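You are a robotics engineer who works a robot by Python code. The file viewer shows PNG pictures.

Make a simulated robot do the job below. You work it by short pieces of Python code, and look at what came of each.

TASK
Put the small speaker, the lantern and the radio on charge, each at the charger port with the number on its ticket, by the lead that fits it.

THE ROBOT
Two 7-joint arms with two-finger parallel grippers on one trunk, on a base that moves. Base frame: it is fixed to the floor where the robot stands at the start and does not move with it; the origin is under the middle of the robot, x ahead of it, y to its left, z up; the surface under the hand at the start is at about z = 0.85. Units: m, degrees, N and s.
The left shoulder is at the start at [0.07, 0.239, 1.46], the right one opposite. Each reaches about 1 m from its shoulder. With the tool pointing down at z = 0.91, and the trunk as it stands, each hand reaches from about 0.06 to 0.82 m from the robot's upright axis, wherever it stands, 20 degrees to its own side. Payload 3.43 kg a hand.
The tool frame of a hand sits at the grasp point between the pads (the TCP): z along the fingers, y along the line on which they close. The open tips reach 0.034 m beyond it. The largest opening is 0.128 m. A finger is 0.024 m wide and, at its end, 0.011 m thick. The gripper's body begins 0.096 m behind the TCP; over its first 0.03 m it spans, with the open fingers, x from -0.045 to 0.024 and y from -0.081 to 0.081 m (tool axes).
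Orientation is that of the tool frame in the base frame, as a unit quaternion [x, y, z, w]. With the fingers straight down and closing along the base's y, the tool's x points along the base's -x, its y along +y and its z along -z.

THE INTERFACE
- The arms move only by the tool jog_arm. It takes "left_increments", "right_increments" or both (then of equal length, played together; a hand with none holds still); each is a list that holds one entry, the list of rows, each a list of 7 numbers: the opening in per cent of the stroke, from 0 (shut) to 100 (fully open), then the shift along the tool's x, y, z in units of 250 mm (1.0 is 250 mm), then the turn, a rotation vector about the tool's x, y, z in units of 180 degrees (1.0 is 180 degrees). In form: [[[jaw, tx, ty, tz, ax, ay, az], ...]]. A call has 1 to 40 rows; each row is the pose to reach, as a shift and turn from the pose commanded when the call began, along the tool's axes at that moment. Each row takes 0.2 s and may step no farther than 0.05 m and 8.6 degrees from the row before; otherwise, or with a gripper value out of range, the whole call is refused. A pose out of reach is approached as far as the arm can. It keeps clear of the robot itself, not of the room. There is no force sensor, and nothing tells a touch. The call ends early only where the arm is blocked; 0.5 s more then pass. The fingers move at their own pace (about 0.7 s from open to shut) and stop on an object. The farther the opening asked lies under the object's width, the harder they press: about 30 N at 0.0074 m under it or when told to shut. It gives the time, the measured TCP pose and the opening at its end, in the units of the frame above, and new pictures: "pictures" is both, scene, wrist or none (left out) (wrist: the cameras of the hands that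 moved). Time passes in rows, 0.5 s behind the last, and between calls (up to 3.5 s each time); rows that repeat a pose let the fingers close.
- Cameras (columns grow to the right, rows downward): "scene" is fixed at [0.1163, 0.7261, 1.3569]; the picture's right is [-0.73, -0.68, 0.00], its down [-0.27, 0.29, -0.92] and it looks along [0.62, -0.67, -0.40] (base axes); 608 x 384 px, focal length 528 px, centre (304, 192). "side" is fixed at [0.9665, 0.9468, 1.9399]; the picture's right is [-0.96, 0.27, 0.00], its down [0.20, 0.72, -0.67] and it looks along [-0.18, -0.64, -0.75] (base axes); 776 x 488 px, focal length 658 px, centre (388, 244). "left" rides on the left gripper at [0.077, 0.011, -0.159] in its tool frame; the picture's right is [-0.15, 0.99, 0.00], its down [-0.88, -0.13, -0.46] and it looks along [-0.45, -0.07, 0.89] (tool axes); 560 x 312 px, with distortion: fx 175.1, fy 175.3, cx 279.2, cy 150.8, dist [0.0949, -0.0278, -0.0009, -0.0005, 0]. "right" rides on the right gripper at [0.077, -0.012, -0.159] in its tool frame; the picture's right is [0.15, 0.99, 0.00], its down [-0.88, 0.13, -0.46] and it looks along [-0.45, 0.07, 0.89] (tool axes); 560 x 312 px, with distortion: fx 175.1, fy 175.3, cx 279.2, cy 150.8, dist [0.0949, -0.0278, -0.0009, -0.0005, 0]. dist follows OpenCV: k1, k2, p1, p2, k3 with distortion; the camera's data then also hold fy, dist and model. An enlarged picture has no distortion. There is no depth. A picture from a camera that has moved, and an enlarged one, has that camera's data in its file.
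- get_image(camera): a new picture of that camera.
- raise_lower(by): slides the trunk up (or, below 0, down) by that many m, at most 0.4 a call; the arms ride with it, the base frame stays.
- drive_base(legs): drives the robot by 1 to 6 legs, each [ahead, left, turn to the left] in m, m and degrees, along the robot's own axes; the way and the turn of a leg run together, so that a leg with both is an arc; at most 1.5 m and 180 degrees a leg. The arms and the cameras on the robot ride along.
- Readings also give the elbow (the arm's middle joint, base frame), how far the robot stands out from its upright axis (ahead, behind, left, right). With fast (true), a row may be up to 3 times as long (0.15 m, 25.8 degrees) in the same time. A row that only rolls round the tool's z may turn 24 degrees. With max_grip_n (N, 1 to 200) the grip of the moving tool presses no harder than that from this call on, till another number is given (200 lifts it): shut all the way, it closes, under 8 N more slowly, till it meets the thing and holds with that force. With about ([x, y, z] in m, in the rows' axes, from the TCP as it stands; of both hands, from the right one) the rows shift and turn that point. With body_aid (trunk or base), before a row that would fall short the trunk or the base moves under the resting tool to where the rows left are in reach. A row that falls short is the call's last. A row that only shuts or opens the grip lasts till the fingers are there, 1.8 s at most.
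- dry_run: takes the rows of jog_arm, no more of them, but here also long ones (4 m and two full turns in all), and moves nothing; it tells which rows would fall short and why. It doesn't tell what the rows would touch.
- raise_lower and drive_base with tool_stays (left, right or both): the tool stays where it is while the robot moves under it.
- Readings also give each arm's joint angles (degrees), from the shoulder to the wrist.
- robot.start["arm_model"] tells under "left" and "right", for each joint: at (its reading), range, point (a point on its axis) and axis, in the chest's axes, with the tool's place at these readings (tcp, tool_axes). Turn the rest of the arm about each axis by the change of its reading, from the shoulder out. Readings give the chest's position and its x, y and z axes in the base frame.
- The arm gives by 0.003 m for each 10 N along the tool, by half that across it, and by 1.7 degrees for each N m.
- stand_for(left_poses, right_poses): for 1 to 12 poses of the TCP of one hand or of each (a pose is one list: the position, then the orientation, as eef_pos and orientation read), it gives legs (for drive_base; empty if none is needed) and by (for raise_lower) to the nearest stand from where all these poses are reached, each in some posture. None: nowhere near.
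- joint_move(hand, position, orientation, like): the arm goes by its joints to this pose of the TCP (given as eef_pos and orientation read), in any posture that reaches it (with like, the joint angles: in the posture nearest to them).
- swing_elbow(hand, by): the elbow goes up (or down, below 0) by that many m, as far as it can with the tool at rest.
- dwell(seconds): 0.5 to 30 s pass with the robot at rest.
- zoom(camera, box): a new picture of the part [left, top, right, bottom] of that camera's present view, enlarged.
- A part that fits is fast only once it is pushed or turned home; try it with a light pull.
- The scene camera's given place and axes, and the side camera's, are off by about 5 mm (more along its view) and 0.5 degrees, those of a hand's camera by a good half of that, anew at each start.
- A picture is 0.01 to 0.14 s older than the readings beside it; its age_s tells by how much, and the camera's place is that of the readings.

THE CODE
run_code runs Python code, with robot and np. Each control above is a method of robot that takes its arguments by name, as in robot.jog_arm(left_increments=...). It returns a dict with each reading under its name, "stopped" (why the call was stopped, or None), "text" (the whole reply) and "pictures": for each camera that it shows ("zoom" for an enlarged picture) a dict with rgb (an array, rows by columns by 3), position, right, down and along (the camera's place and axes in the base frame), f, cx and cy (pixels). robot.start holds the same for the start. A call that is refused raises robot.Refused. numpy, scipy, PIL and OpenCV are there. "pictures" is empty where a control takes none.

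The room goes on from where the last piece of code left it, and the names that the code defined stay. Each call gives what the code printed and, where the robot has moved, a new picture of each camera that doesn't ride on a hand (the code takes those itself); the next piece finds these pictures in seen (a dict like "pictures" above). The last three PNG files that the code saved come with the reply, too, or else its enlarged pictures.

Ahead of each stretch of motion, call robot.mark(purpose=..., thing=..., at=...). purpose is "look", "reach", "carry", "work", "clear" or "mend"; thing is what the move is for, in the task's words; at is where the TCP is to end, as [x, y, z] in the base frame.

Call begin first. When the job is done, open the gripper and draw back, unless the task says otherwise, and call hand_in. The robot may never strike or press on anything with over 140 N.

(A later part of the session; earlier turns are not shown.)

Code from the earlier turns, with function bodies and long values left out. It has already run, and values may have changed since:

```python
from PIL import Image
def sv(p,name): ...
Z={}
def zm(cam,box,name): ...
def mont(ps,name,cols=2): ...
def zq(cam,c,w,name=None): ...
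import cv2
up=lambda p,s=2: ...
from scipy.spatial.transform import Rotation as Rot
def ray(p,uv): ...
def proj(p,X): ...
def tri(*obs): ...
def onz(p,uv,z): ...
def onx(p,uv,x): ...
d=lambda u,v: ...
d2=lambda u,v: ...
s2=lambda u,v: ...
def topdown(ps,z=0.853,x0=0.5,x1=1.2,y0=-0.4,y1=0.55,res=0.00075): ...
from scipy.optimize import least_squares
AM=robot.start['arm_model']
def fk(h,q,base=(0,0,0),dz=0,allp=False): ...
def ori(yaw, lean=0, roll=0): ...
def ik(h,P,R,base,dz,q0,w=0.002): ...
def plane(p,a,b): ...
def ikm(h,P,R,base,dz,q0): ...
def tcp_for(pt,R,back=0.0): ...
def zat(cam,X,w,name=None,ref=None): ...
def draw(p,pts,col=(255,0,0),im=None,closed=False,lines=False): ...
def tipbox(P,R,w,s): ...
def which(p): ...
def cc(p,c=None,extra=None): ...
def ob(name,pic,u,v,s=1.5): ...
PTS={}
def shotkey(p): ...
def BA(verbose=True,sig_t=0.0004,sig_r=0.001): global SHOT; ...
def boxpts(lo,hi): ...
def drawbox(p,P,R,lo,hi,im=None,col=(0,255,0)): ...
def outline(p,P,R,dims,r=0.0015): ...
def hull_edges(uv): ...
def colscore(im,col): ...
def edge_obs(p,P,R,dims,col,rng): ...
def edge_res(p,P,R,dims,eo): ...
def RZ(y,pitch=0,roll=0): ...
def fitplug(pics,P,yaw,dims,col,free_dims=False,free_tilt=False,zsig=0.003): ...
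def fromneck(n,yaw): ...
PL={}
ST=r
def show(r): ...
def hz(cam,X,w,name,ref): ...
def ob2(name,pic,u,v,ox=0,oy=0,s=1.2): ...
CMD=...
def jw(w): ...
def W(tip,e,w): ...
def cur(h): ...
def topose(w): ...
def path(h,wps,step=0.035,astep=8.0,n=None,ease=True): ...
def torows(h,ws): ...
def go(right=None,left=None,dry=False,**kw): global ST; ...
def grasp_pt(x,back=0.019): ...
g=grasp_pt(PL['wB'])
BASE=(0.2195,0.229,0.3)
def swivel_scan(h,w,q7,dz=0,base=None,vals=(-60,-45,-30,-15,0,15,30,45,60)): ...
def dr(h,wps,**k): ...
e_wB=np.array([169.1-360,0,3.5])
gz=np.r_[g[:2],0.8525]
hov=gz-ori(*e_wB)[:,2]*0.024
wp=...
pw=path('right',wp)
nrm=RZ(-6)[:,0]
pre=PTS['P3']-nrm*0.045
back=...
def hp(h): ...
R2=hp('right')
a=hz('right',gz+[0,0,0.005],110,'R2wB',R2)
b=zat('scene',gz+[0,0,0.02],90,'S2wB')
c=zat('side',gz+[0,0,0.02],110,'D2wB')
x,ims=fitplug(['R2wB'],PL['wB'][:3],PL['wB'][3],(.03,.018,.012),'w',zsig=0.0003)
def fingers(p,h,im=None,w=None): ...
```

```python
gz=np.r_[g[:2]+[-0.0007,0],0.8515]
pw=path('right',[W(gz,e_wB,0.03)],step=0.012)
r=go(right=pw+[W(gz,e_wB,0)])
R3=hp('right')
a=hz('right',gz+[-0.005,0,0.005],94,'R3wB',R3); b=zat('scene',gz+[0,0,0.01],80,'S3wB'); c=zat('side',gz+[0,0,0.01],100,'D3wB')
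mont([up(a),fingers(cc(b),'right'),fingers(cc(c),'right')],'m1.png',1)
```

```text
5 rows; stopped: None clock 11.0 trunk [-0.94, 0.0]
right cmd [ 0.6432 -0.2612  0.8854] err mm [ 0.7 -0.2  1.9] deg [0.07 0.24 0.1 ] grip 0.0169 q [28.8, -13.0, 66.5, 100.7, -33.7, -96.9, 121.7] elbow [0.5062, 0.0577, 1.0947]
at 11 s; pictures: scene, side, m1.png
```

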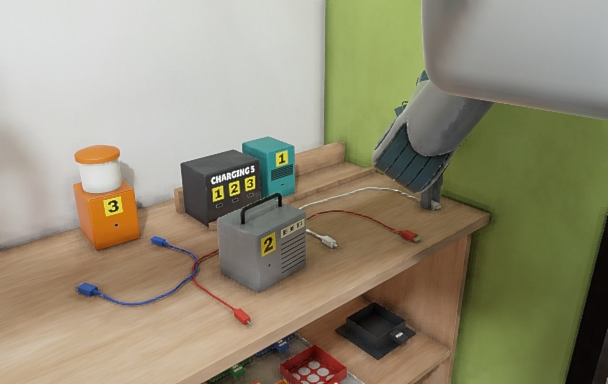

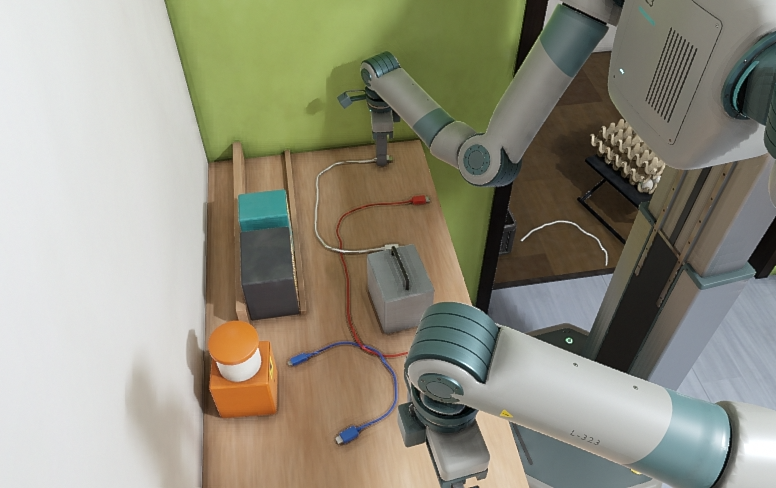

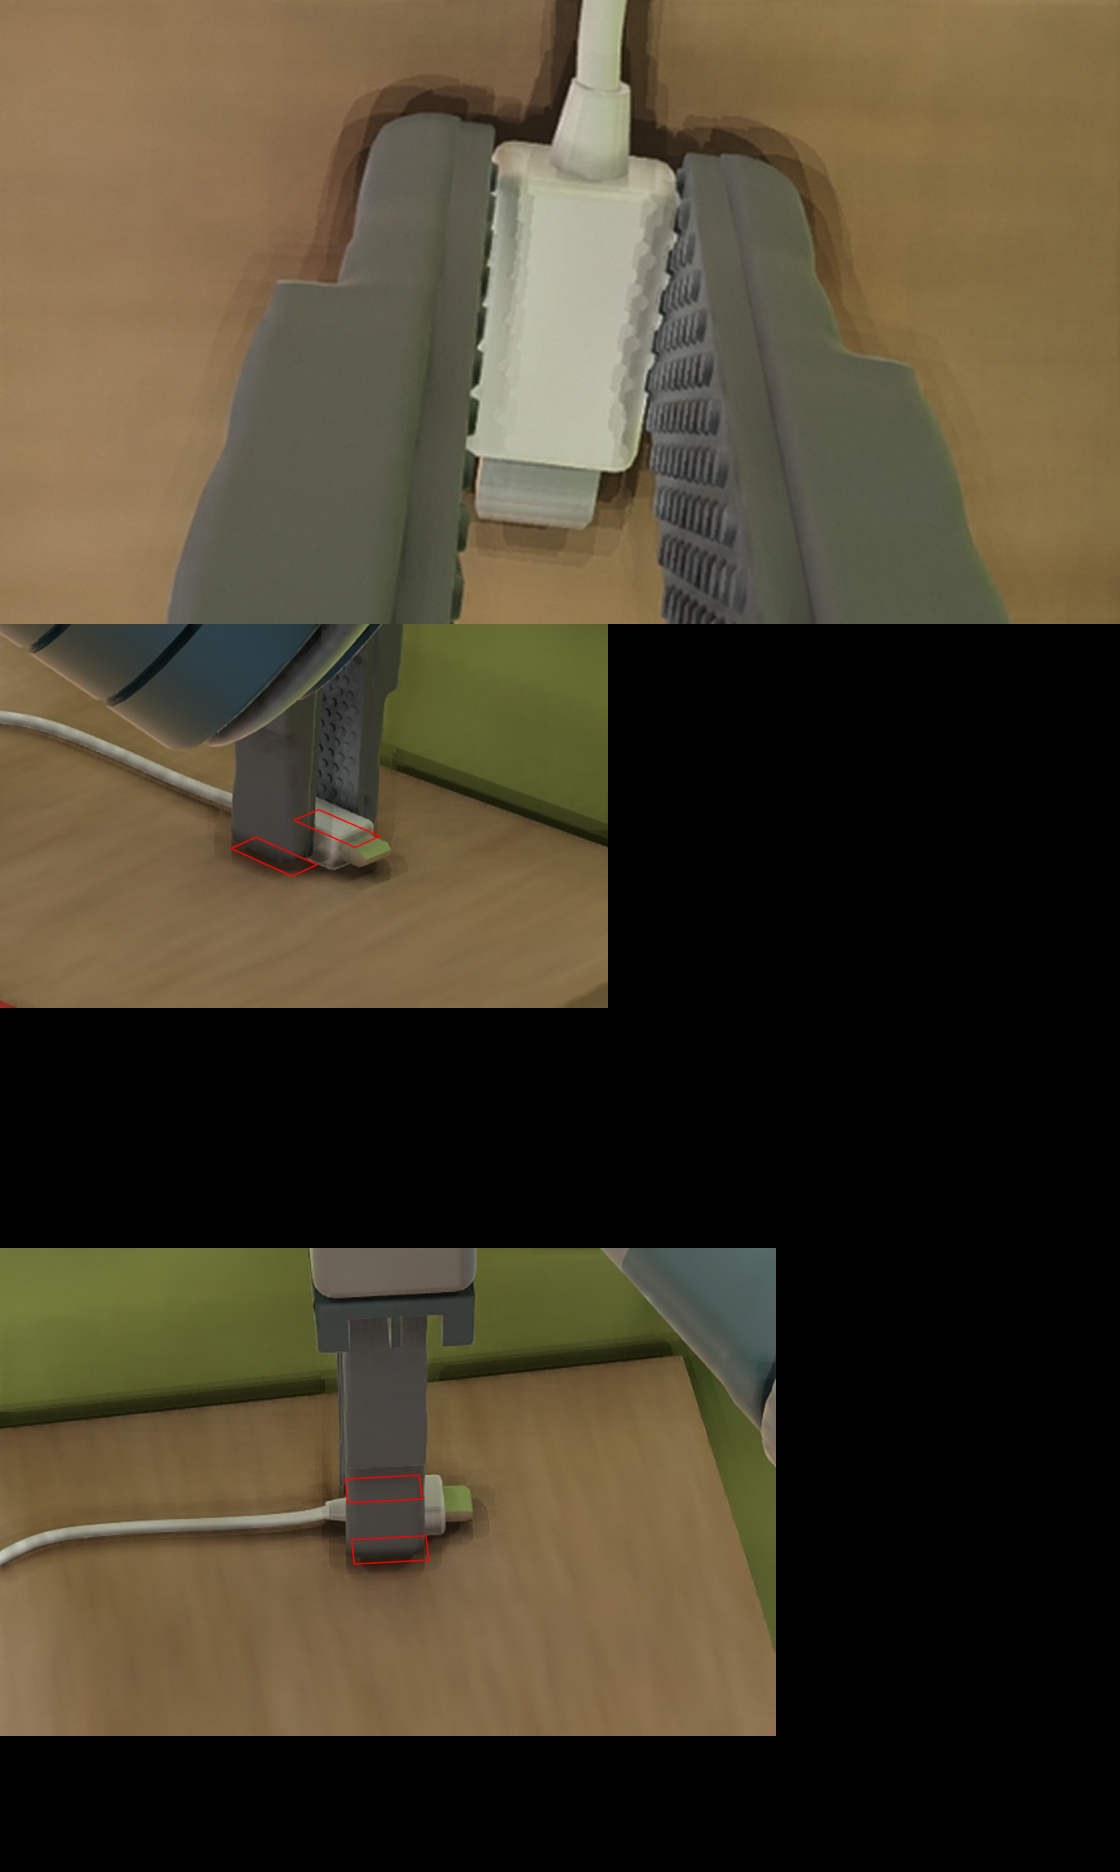

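```python
pre=PTS['P3']-nrm*0.037; pre[2]=0.8904
e0=np.array([-6.,0,0])
wp=[W(gz+[0.003,0.004,0.022],(-188,0,3.5),0),W((0.70,-0.245,0.885),(-150,0,2),0),W((0.79,-0.20,0.892),(-90,0,0),0),W((0.838,-0.09,0.894),(-40,0,0),0),W((0.858,0.02,0.892),(-10,0,0),0),W(pre,e0,0)]
pw=path('right',wp)
r=go(right=pw,dry=True)
if 'every row' in r['text']:
    robot.mark(purpose='carry',thing='white lead, charger plug to port 3',at=list(topose(W(PTS['P3']-nrm*0.018,e0,0))[0]))
    r=go(right=pw)
    R4=hp('right')
    a=hz('right',PTS['P3']-nrm*0.012,94,'R4',R4); b=zat('scene',PTS['P3']-nrm*0.015+[0,0,0.008],70,'S4'); c=zat('side',PTS['P3']-nrm*0.02,90,'D4')
    Image.fromarray(up(a)).save('m1.png'); mont([up(b),up(c)],'m2.png',1)
```

```text
25 rows: every row is in reach
25 rows; stopped: None clock 16.7 trunk [-0.94, 0.0]
right cmd [0.876  0.0419 0.9244] err mm [-0.8 -0.7  1.8] deg [ 0.21 -0.36  0.16] grip 0.0169 q [30.6, -5.3, 0.8, 74.3, -4.9, -104.4, 6.9] elbow [0.5353, 0.0301, 1.1122]
at 17 s; pictures: scene, side, m1.png, m2.png
```

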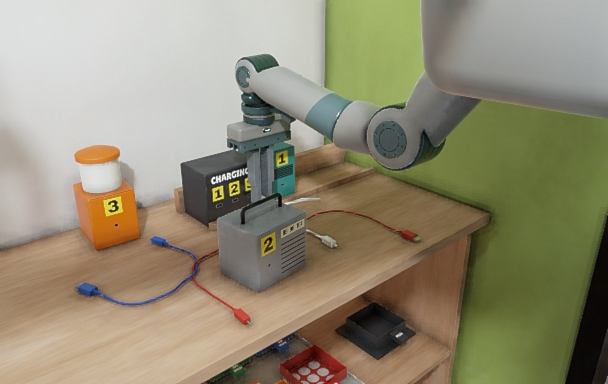

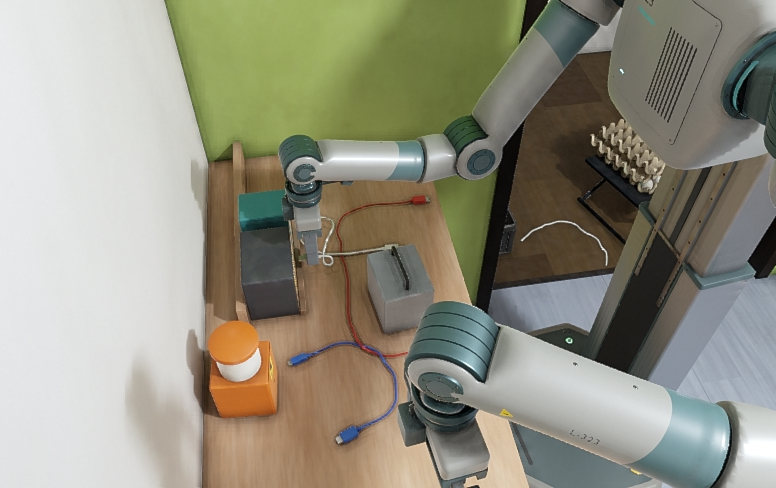

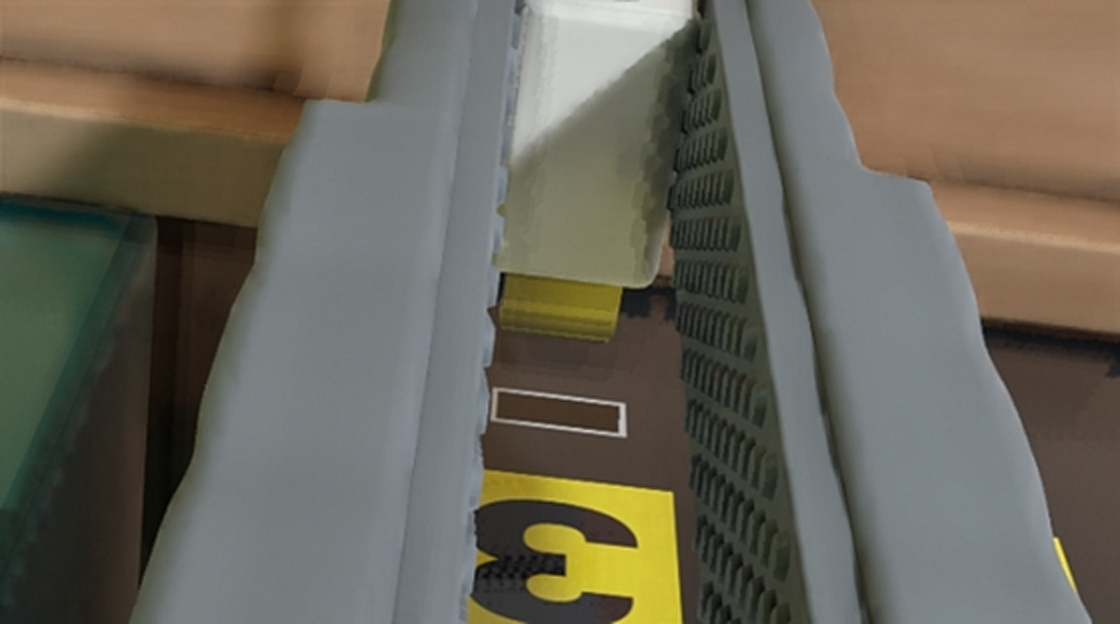

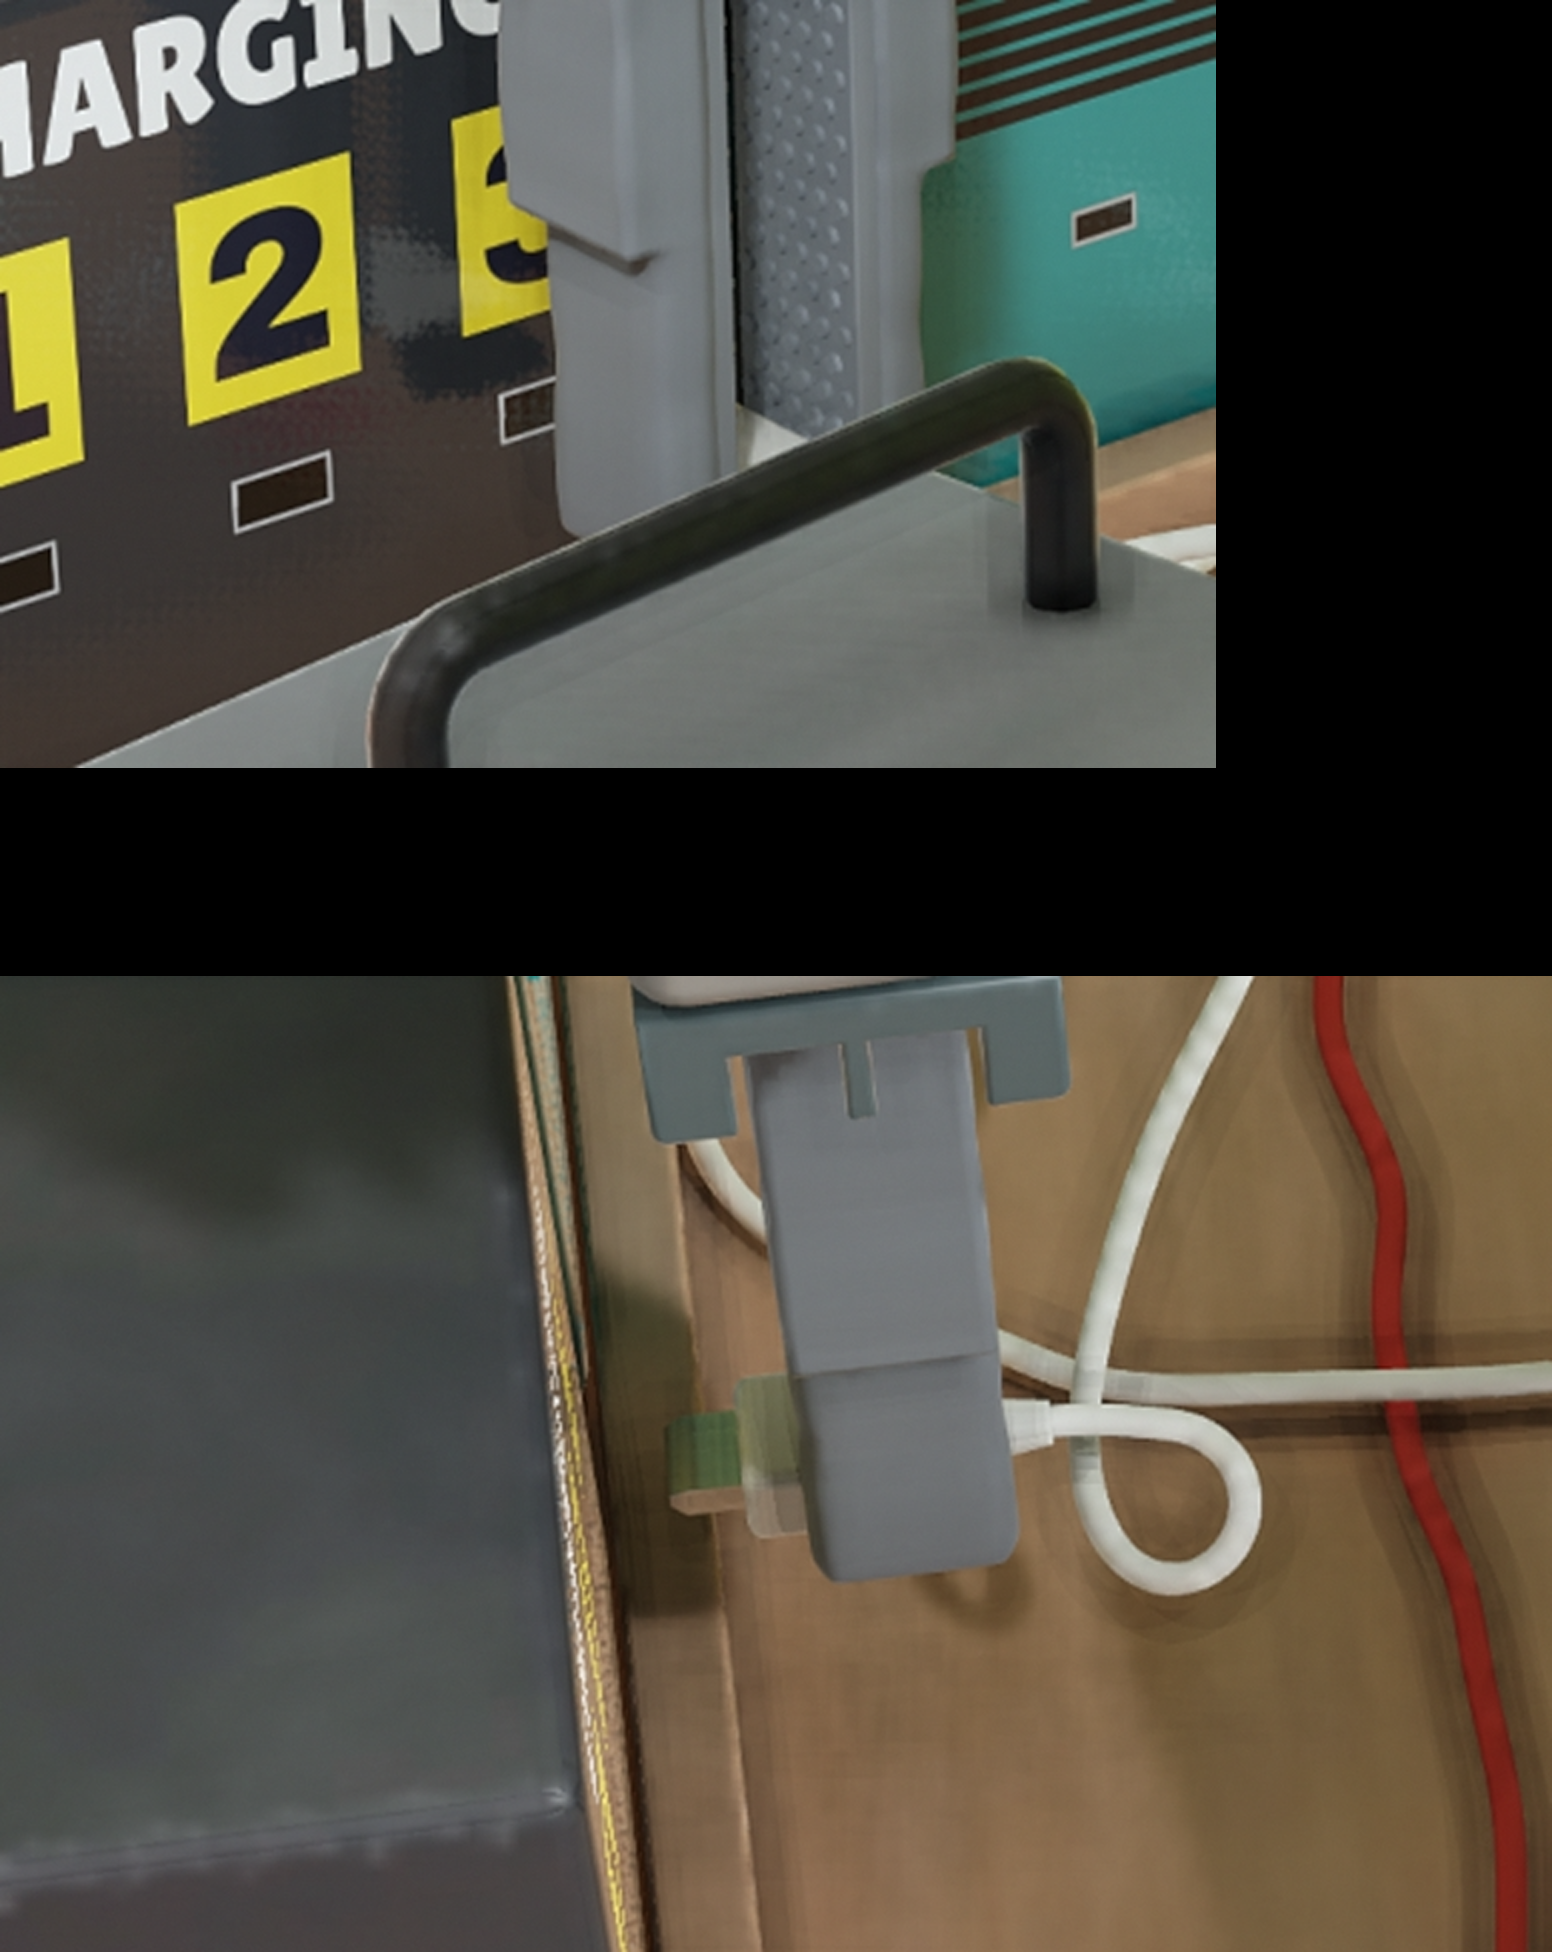

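```python
a=hz('right',(PTS['T1TL']+PTS['P2'])/2,110,'R4b',R4); b=hz('right',(0.903,-0.055,0.93),130,'R4c',R4)
mont([up(a),up(b)],'m1.png',1)
a=hz('right',PTS['P3']-nrm*0.02,50,'R4d',R4); c=zat('side',PTS['P3']-nrm*0.02,44,'D4b')
mont([up(a),up(c)],'m2.png',1)
```

```text
at 17 s; pictures: m1.png, m2.png
```

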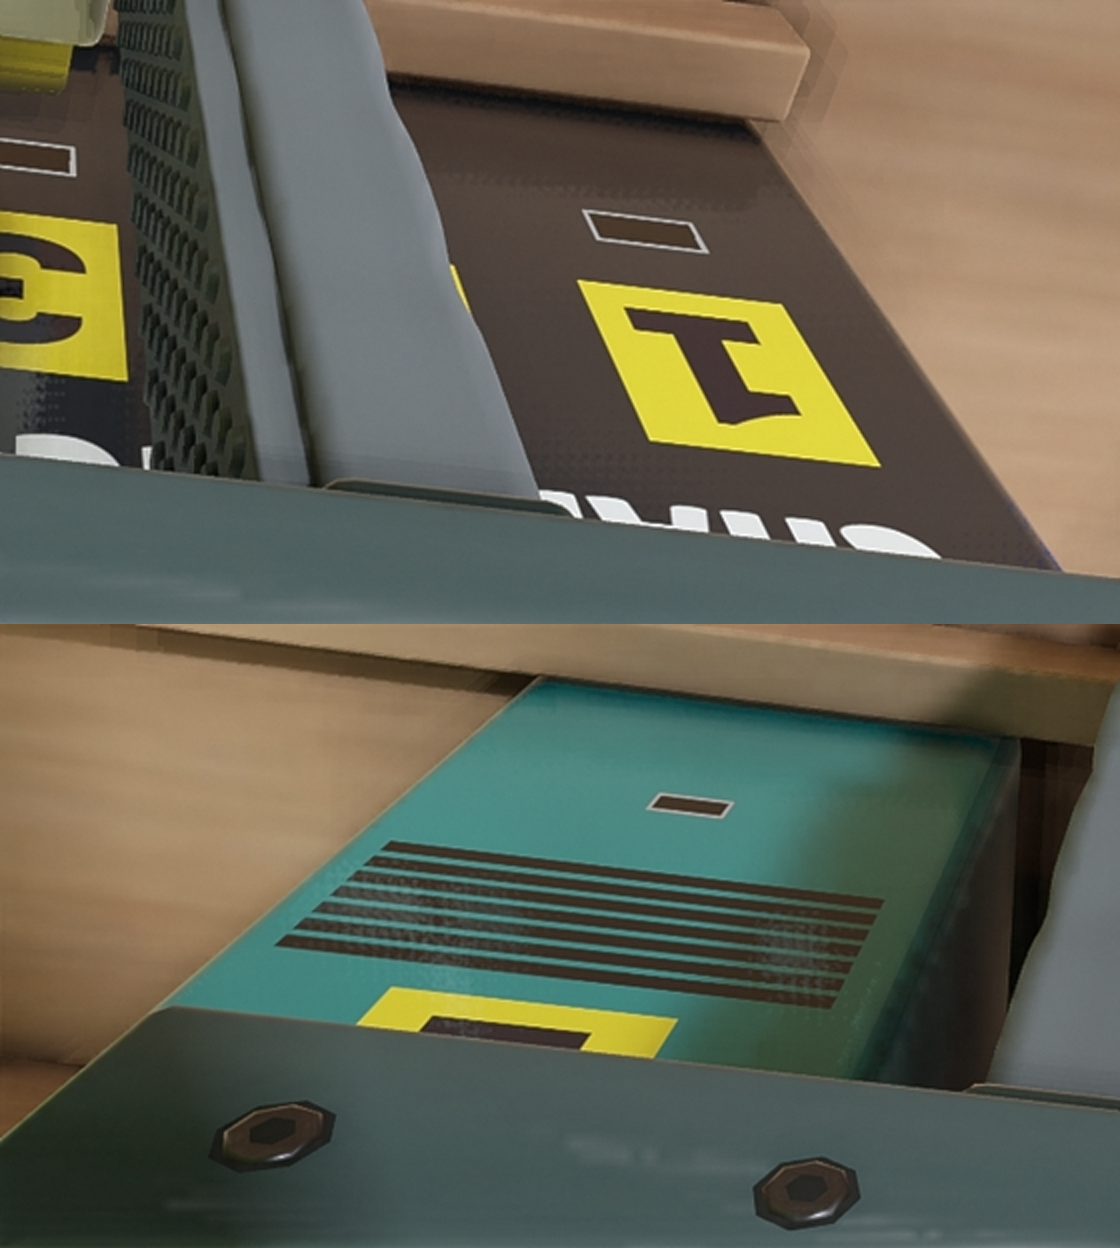

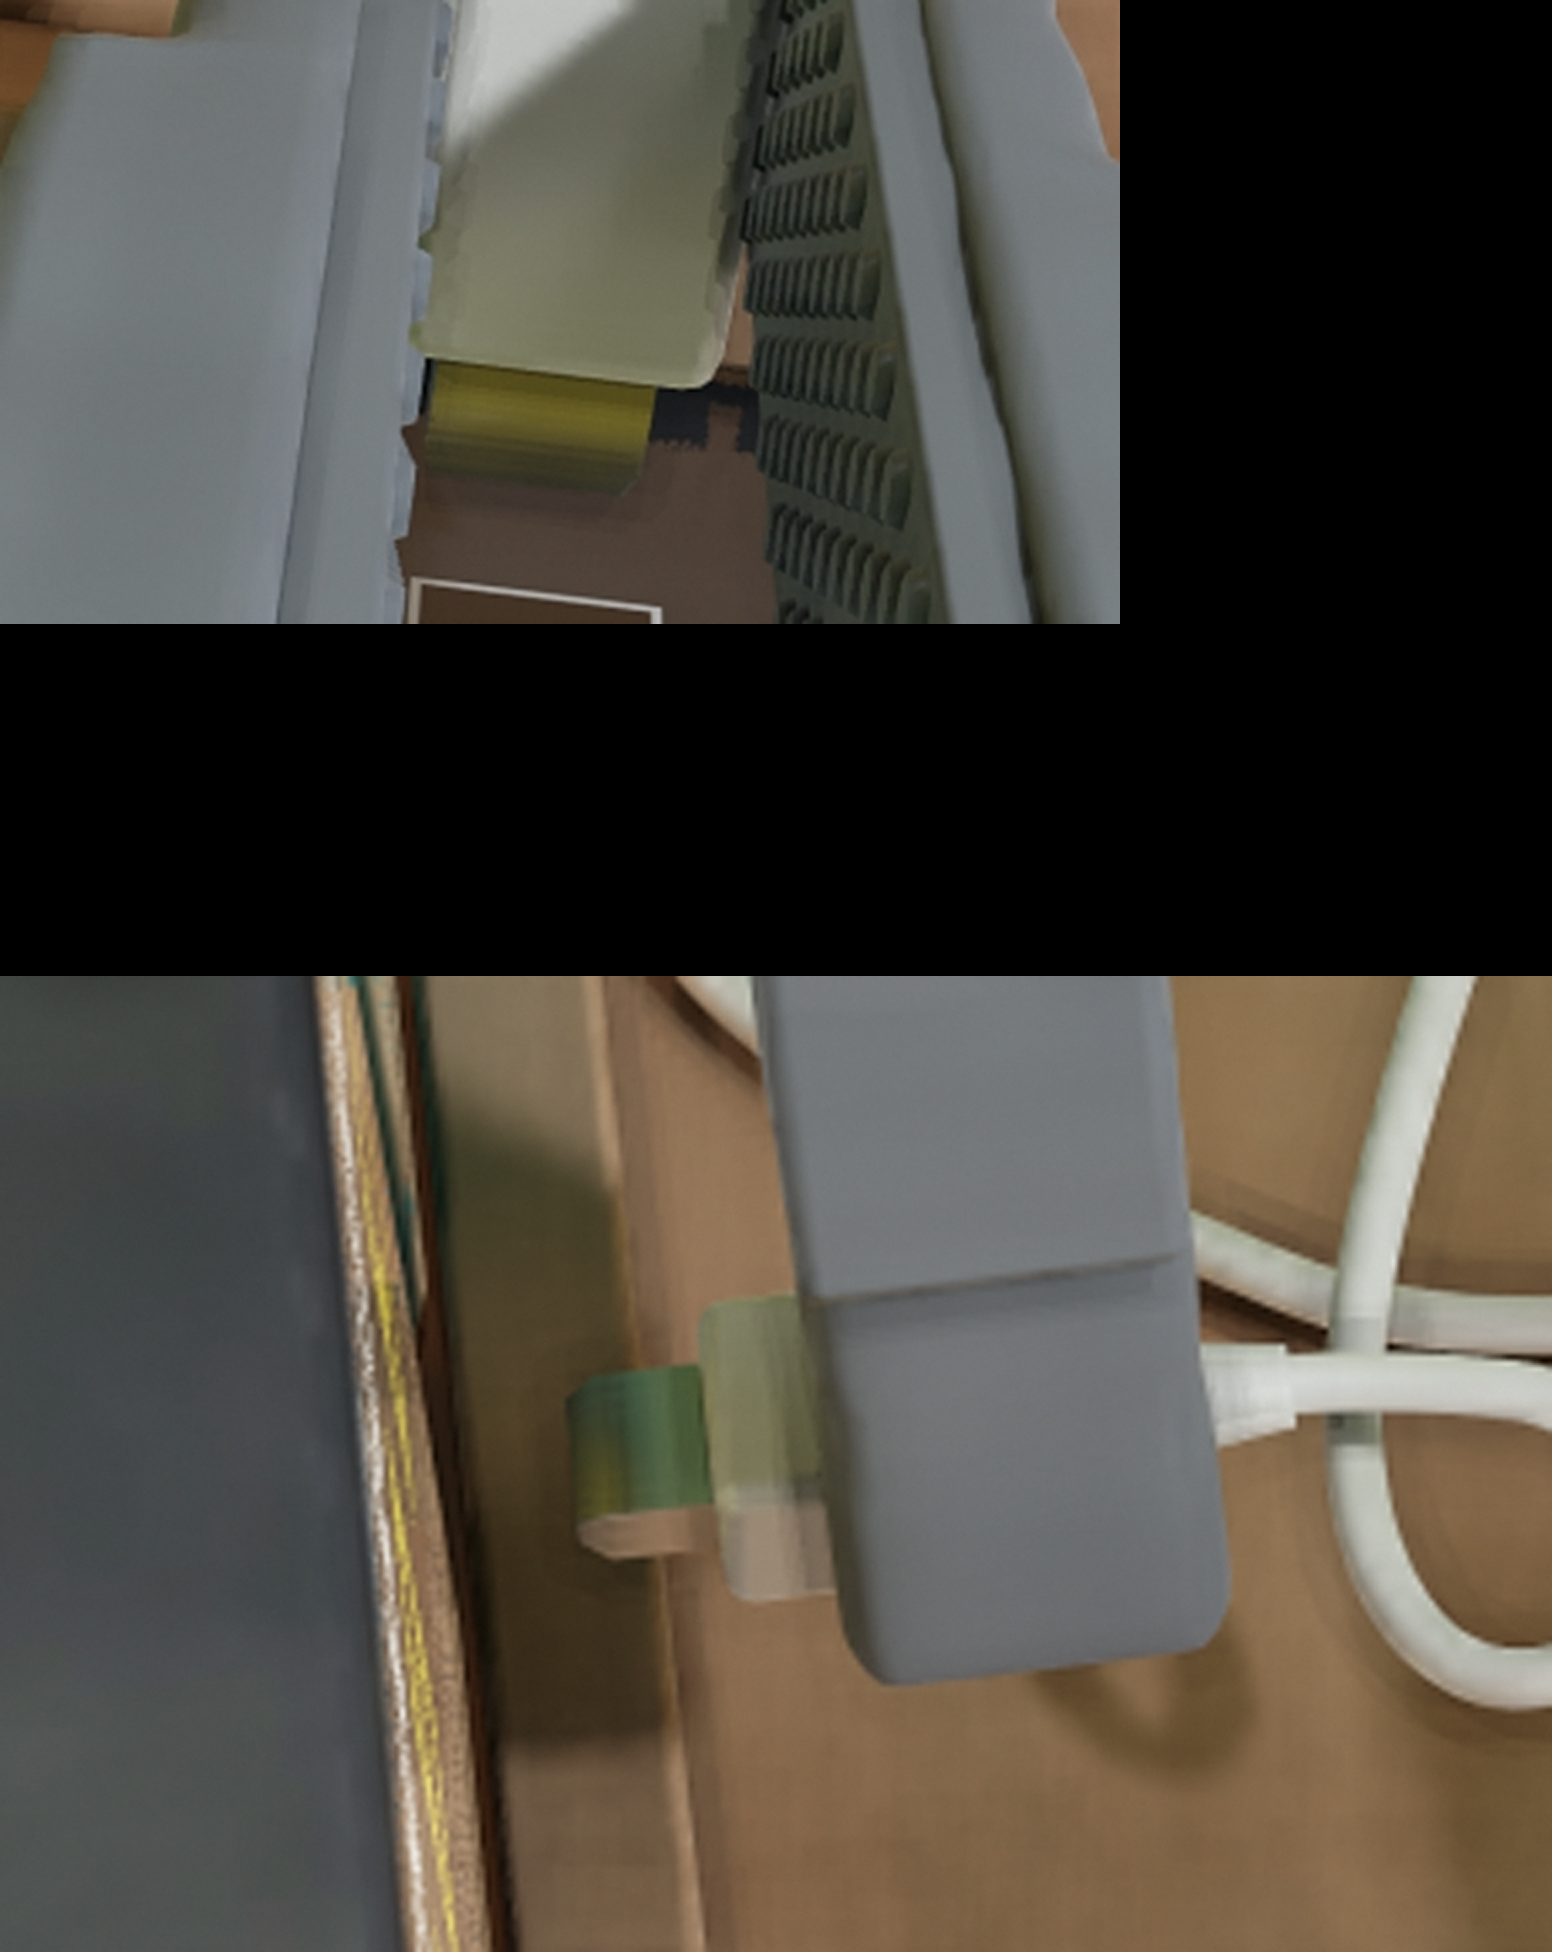

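```python
for n,u,v in [('T1BR',577,279),('T1BL',783,304),('T1TL',881,467),('T1TR',650,440),('P1',645,231.5),('T3BL',118,224),('T3TL',127,381)]: ob2(n,'R4b',u,v,s=1)
ob2('P3','R4',559,412,s=1); ob2('T3BL','R4',672,491,s=1)
for n,u,v in [('sgB',389,840),('sgT',274,946),('sBR',391,988),('sBL',679,1019),('sgBL',885,899),('sgTL',831,1009),('ssock',690,805.5),('ssBR',657,793)]: ob2(n,'R4c',u,v,oy=624,s=1)
for n,u,v in [('sBL',534,1082),('sgBL',462,1273),('sgTL',458,1133),('ssock',615,1321)]: ob2(n,'S_sp',u,v,oy=768,s=1)
ob2('ssock','S4',1104,220,s=1)
ob('wBn','R2wB',293,86,2); ob('wBn','D2wB',332,772-488)
BA(sig_t=0.001,sig_r=0.002)
for k in ('P1','P2','P3','ssock'): print(k,PTS[k])
def cs(k):
    p=Z[k]; return cc(p,None,SHOT.get(shotkey(p)))
print(SHOT[shotkey(Z['R4'])]*1000)
def sph(n=40):
    i=np.arange(n)+.5; ph=np.arccos(1-2*i/n); th=np.pi*(1+5**.5)*i
    return np.stack([np.cos(th)*np.sin(ph),np.sin(th)*np.sin(ph),np.cos(ph)],1)
SPH=sph(150)
def bodypts(W_,r=0.0015,L=0.03,H=0.012): return (boxpts((-L+r,-W_/2+r,-H/2+r),(-r,W_/2-r,H/2-r))[:,None]+r*SPH[None]).reshape(-1,3)
def flattip(w,t,l,c,a):
    return np.array([[x,sy*(w/2-d_),sz*(t/2-d_)] for x,d_ in((0,0),(l-c,0),(l,a)) for sy in(1,-1) for sz in(1,-1)])
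def roundtip(dia,l,c,a):
    an=np.linspace(0,2*np.pi,24,endpoint=False)
    return np.array([[x,(dia/2-d_)*np.cos(t),(dia/2-d_)*np.sin(t)] for x,d_ in((0,0),(l-c,0),(l,a)) for t in an])
from scipy.spatial import ConvexHull
def sdist(p,X,q):
    H=ConvexHull(proj(p,X)); return (np.asarray(q)@H.equations[:,:2].T+H.equations[:,2]).max(1)
def drawhull(p,X,im=None,col=(0,255,0),s=2):
    if im is None: im=up(p,s)
    uv=proj(p,X); uv=(uv[ConvexHull(uv).vertices]+.5)*s-.5
    cv2.polylines(im,[np.round(uv*16).astype(np.int32)],True,col,1,cv2.LINE_AA,4); return im
def u2(pts,ox=0,oy=0): return (np.array(pts,float)-[ox,oy])/2-.25
def fitheld(obs,P,e,Wb,tipf,td,tsig,asig=(1,3,3),psig=(.01,.01,.01)):
    x0=np.r_[P,e,td]; sg=np.r_[psig,asig,tsig]
    def parts(x):
        R=RZ(*x[3:6]); return {'b':x[:3]+bodypts(Wb)@R.T,'t':x[:3]+tipf(*x[6:])@R.T}
    def f(x):
        pt=parts(x); out=[]
        for p,k,q in obs:
            out.append(sdist(p,pt[k],q)/p['f']*((x[:3]-p['position'])@p['along'])/0.00015)
        return np.r_[np.concatenate(out),(x-x0)/sg]
    r=least_squares(f,x0,x_scale=sg,diff_step=None,loss='soft_l1',f_scale=2)
    cov=np.linalg.inv(r.jac.T@r.jac)
    print('front',r.x[:3],'ypr',r.x[3:6].round(1),'tip',(r.x[6:]*1000).round(2),'sd mm',(np.sqrt(np.diag(cov))[:3]*1000).round(2),'sd deg',np.sqrt(np.diag(cov))[3:6].round(1))
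    print('res mm',(r.fun[:-len(x0)]*0.15).round(2))
    return r.x,parts(r.x)
H4=cs('R4d'); D4=cc(Z['D4b'])
obs=[(H4,'b',u2([(445,360),(685,388),(724,330),(733,280)])),(H4,'t',u2([(433,372),(426,455),(654,397),(642,468),(442,473),(615,495)])),
(D4,'t',u2([(690,1364),(612,1371),(568,1410),(578,1515),(622,1559),(712,1550),(585,1383),(592,1546)],oy=976)),(D4,'b',u2([(742,1298),(790,1294),(700,1345),(719,1495),(772,1601),(828,1596)],oy=976))]
x,pt=fitheld(obs,PTS['P3']-nrm*0.019,(-6,0,0),0.018,flattip,(.012,.0045,.009,.002,.001),(.0003,.0003,.001,.001,.0005))
def report(x,S,yaw,l):
    Rs=RZ(yaw); tip=x[:3]+RZ(*x[3:6])[:,0]*l
    print('tip rel socket (along,left,up) mm',(Rs.T@(tip-S)*1000).round(2),'front',(Rs.T@(x[:3]-S)*1000).round(2))
report(x,PTS['P3'],-6,x[8])
ims=[]
for p in(H4,D4):
    im=drawhull(p,pt['b']); im=drawhull(p,pt['t'],im,(255,0,255)); ims.append(im)
for k in('T1BL','T1TL','T2BL','T2TL','T3BL','T3TL','T3TR','T1TR'):
    u=proj(D4,PTS[k])*2+.5; cv2.drawMarker(ims[1],tuple(int(round(v)) for v in u),(255,0,0),cv2.MARKER_CROSS,9,1)
mont(ims,'m1.png',1)
```

```text
scene [-0.9 -0.7 -2.8] [-0.1  -0.02 -0.06]
side [0.8 1.  2.8] [ 0.08  0.05 -0.11]
left [-3.7 -0.7  3.3] [-0.02  0.02  0.08]
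right [ 0.6  1.  -0.4] [-0.17 -0.04  0.08]
rms 0.49074005551536537 bad [('T1TL', 'L1ch', array([-5. ,  1.5]))]
P1 [0.9209 0.1173 0.8947]
P2 [0.9166 0.0776 0.8949]
P3 [0.9126 0.038  0.8949]
ssock [ 0.9036 -0.0515  0.8948]
[ 0.274  -0.5828 -0.5345 -0.4465 -0.0231 -0.0723]
front [0.8943 0.038  0.8952] ypr [-4.8 -2.9 -1.1] tip [11.89  4.72  9.38  1.96  1.63] sd mm [0.1  0.07 0.11] sd deg [0.5 0.8 1.2]
res mm [-0.3  -0.11  0.01  0.09 -0.08 -0.12  0.07 -0.02 -0.43 -0.26  0.07  0.16  0.05  0.05 -0.05 -0.    0.14  0.31 -0.07 -0.14  0.3   0.07 -0.33 -0.26]
tip rel socket (along,left,up) mm [-8.87 -1.7   0.78] front [-18.23  -1.89   0.3 ]
at 17 s; pictures: m1.png
```

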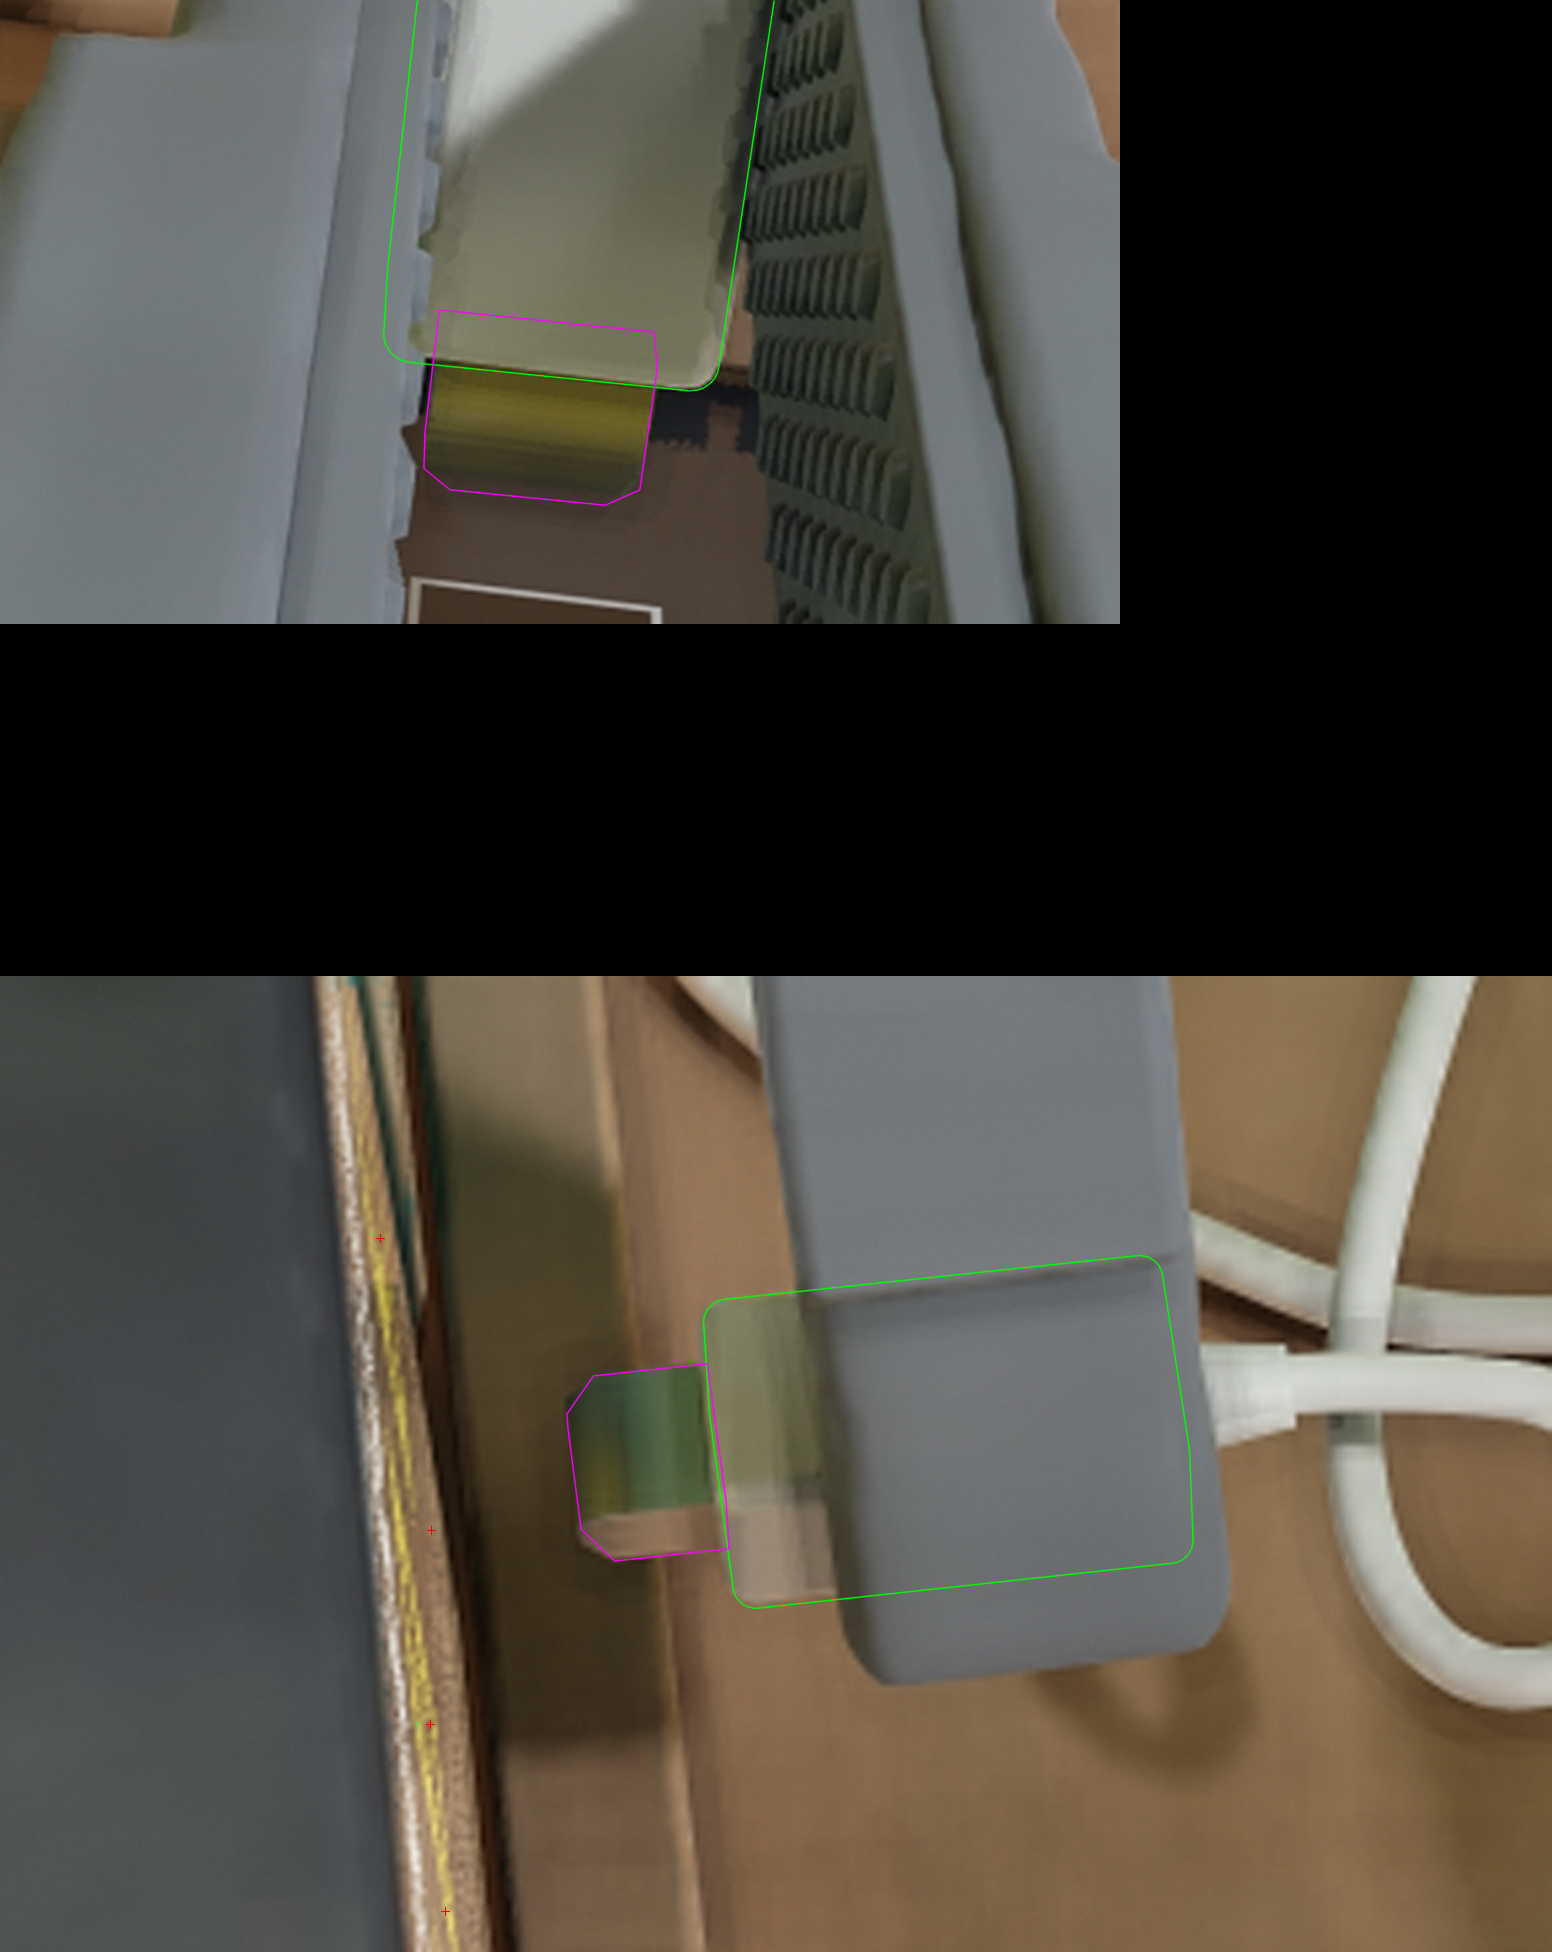

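```python
def rel(h,yaw,steps,w=None):
    c=cur(h); Rs=RZ(yaw); out=[]
    for s in steps:
        v=c.copy(); v[:3]+=Rs@np.array(s[:3])/1000
        if len(s)>3: v[6]=s[3]
        elif w is not None: v[6]=w
        out.append(v)
    return out
r=go(right=rel('right',-6,[(3,1.8,-0.1),(6,1.8,-0.1),(8.5,1.8,-0.1),(11,1.8,-0.1),(13,1.8,-0.1)]))
def look(h,S,yaw,tag,wh=70,ws=60,scene=False):
    n=RZ(yaw)[:,0]; H=hp(h)
    a=hz(h,S-n*0.007,wh,'H'+tag,H); c=zat('side',S-n*0.015,ws,'D'+tag)
    ims=[up(a),cv2.resize(c['rgb'],None,fx=1.44,fy=1.44,interpolation=cv2.INTER_CUBIC)]
    if scene: ims.append(cv2.resize(zat('scene',S-n*0.012,70,'S'+tag)['rgb'],None,fx=1.5,fy=1.5,interpolation=cv2.INTER_CUBIC))
    Image.fromarray(np.vstack([np.pad(i,((0,0),(0,1120-i.shape[1]),(0,0))) for i in ims]).astype(np.uint8)).save('m1.png')
    return H
H=look('right',PTS['P3'],-6,'5')
```

```text
5 rows; stopped: None clock 18.0 trunk [-0.94, 0.0]
right cmd [0.8892 0.0423 0.9243] err mm [-4.6  2.5  0.7] deg [-0.11  0.12  0.04] grip 0.0167 q [32.6, -5.5, 0.8, 70.4, -5.0, -103.0, 7.3] elbow [0.5472, 0.032, 1.117]
at 18 s; pictures: scene, side, m1.png
```

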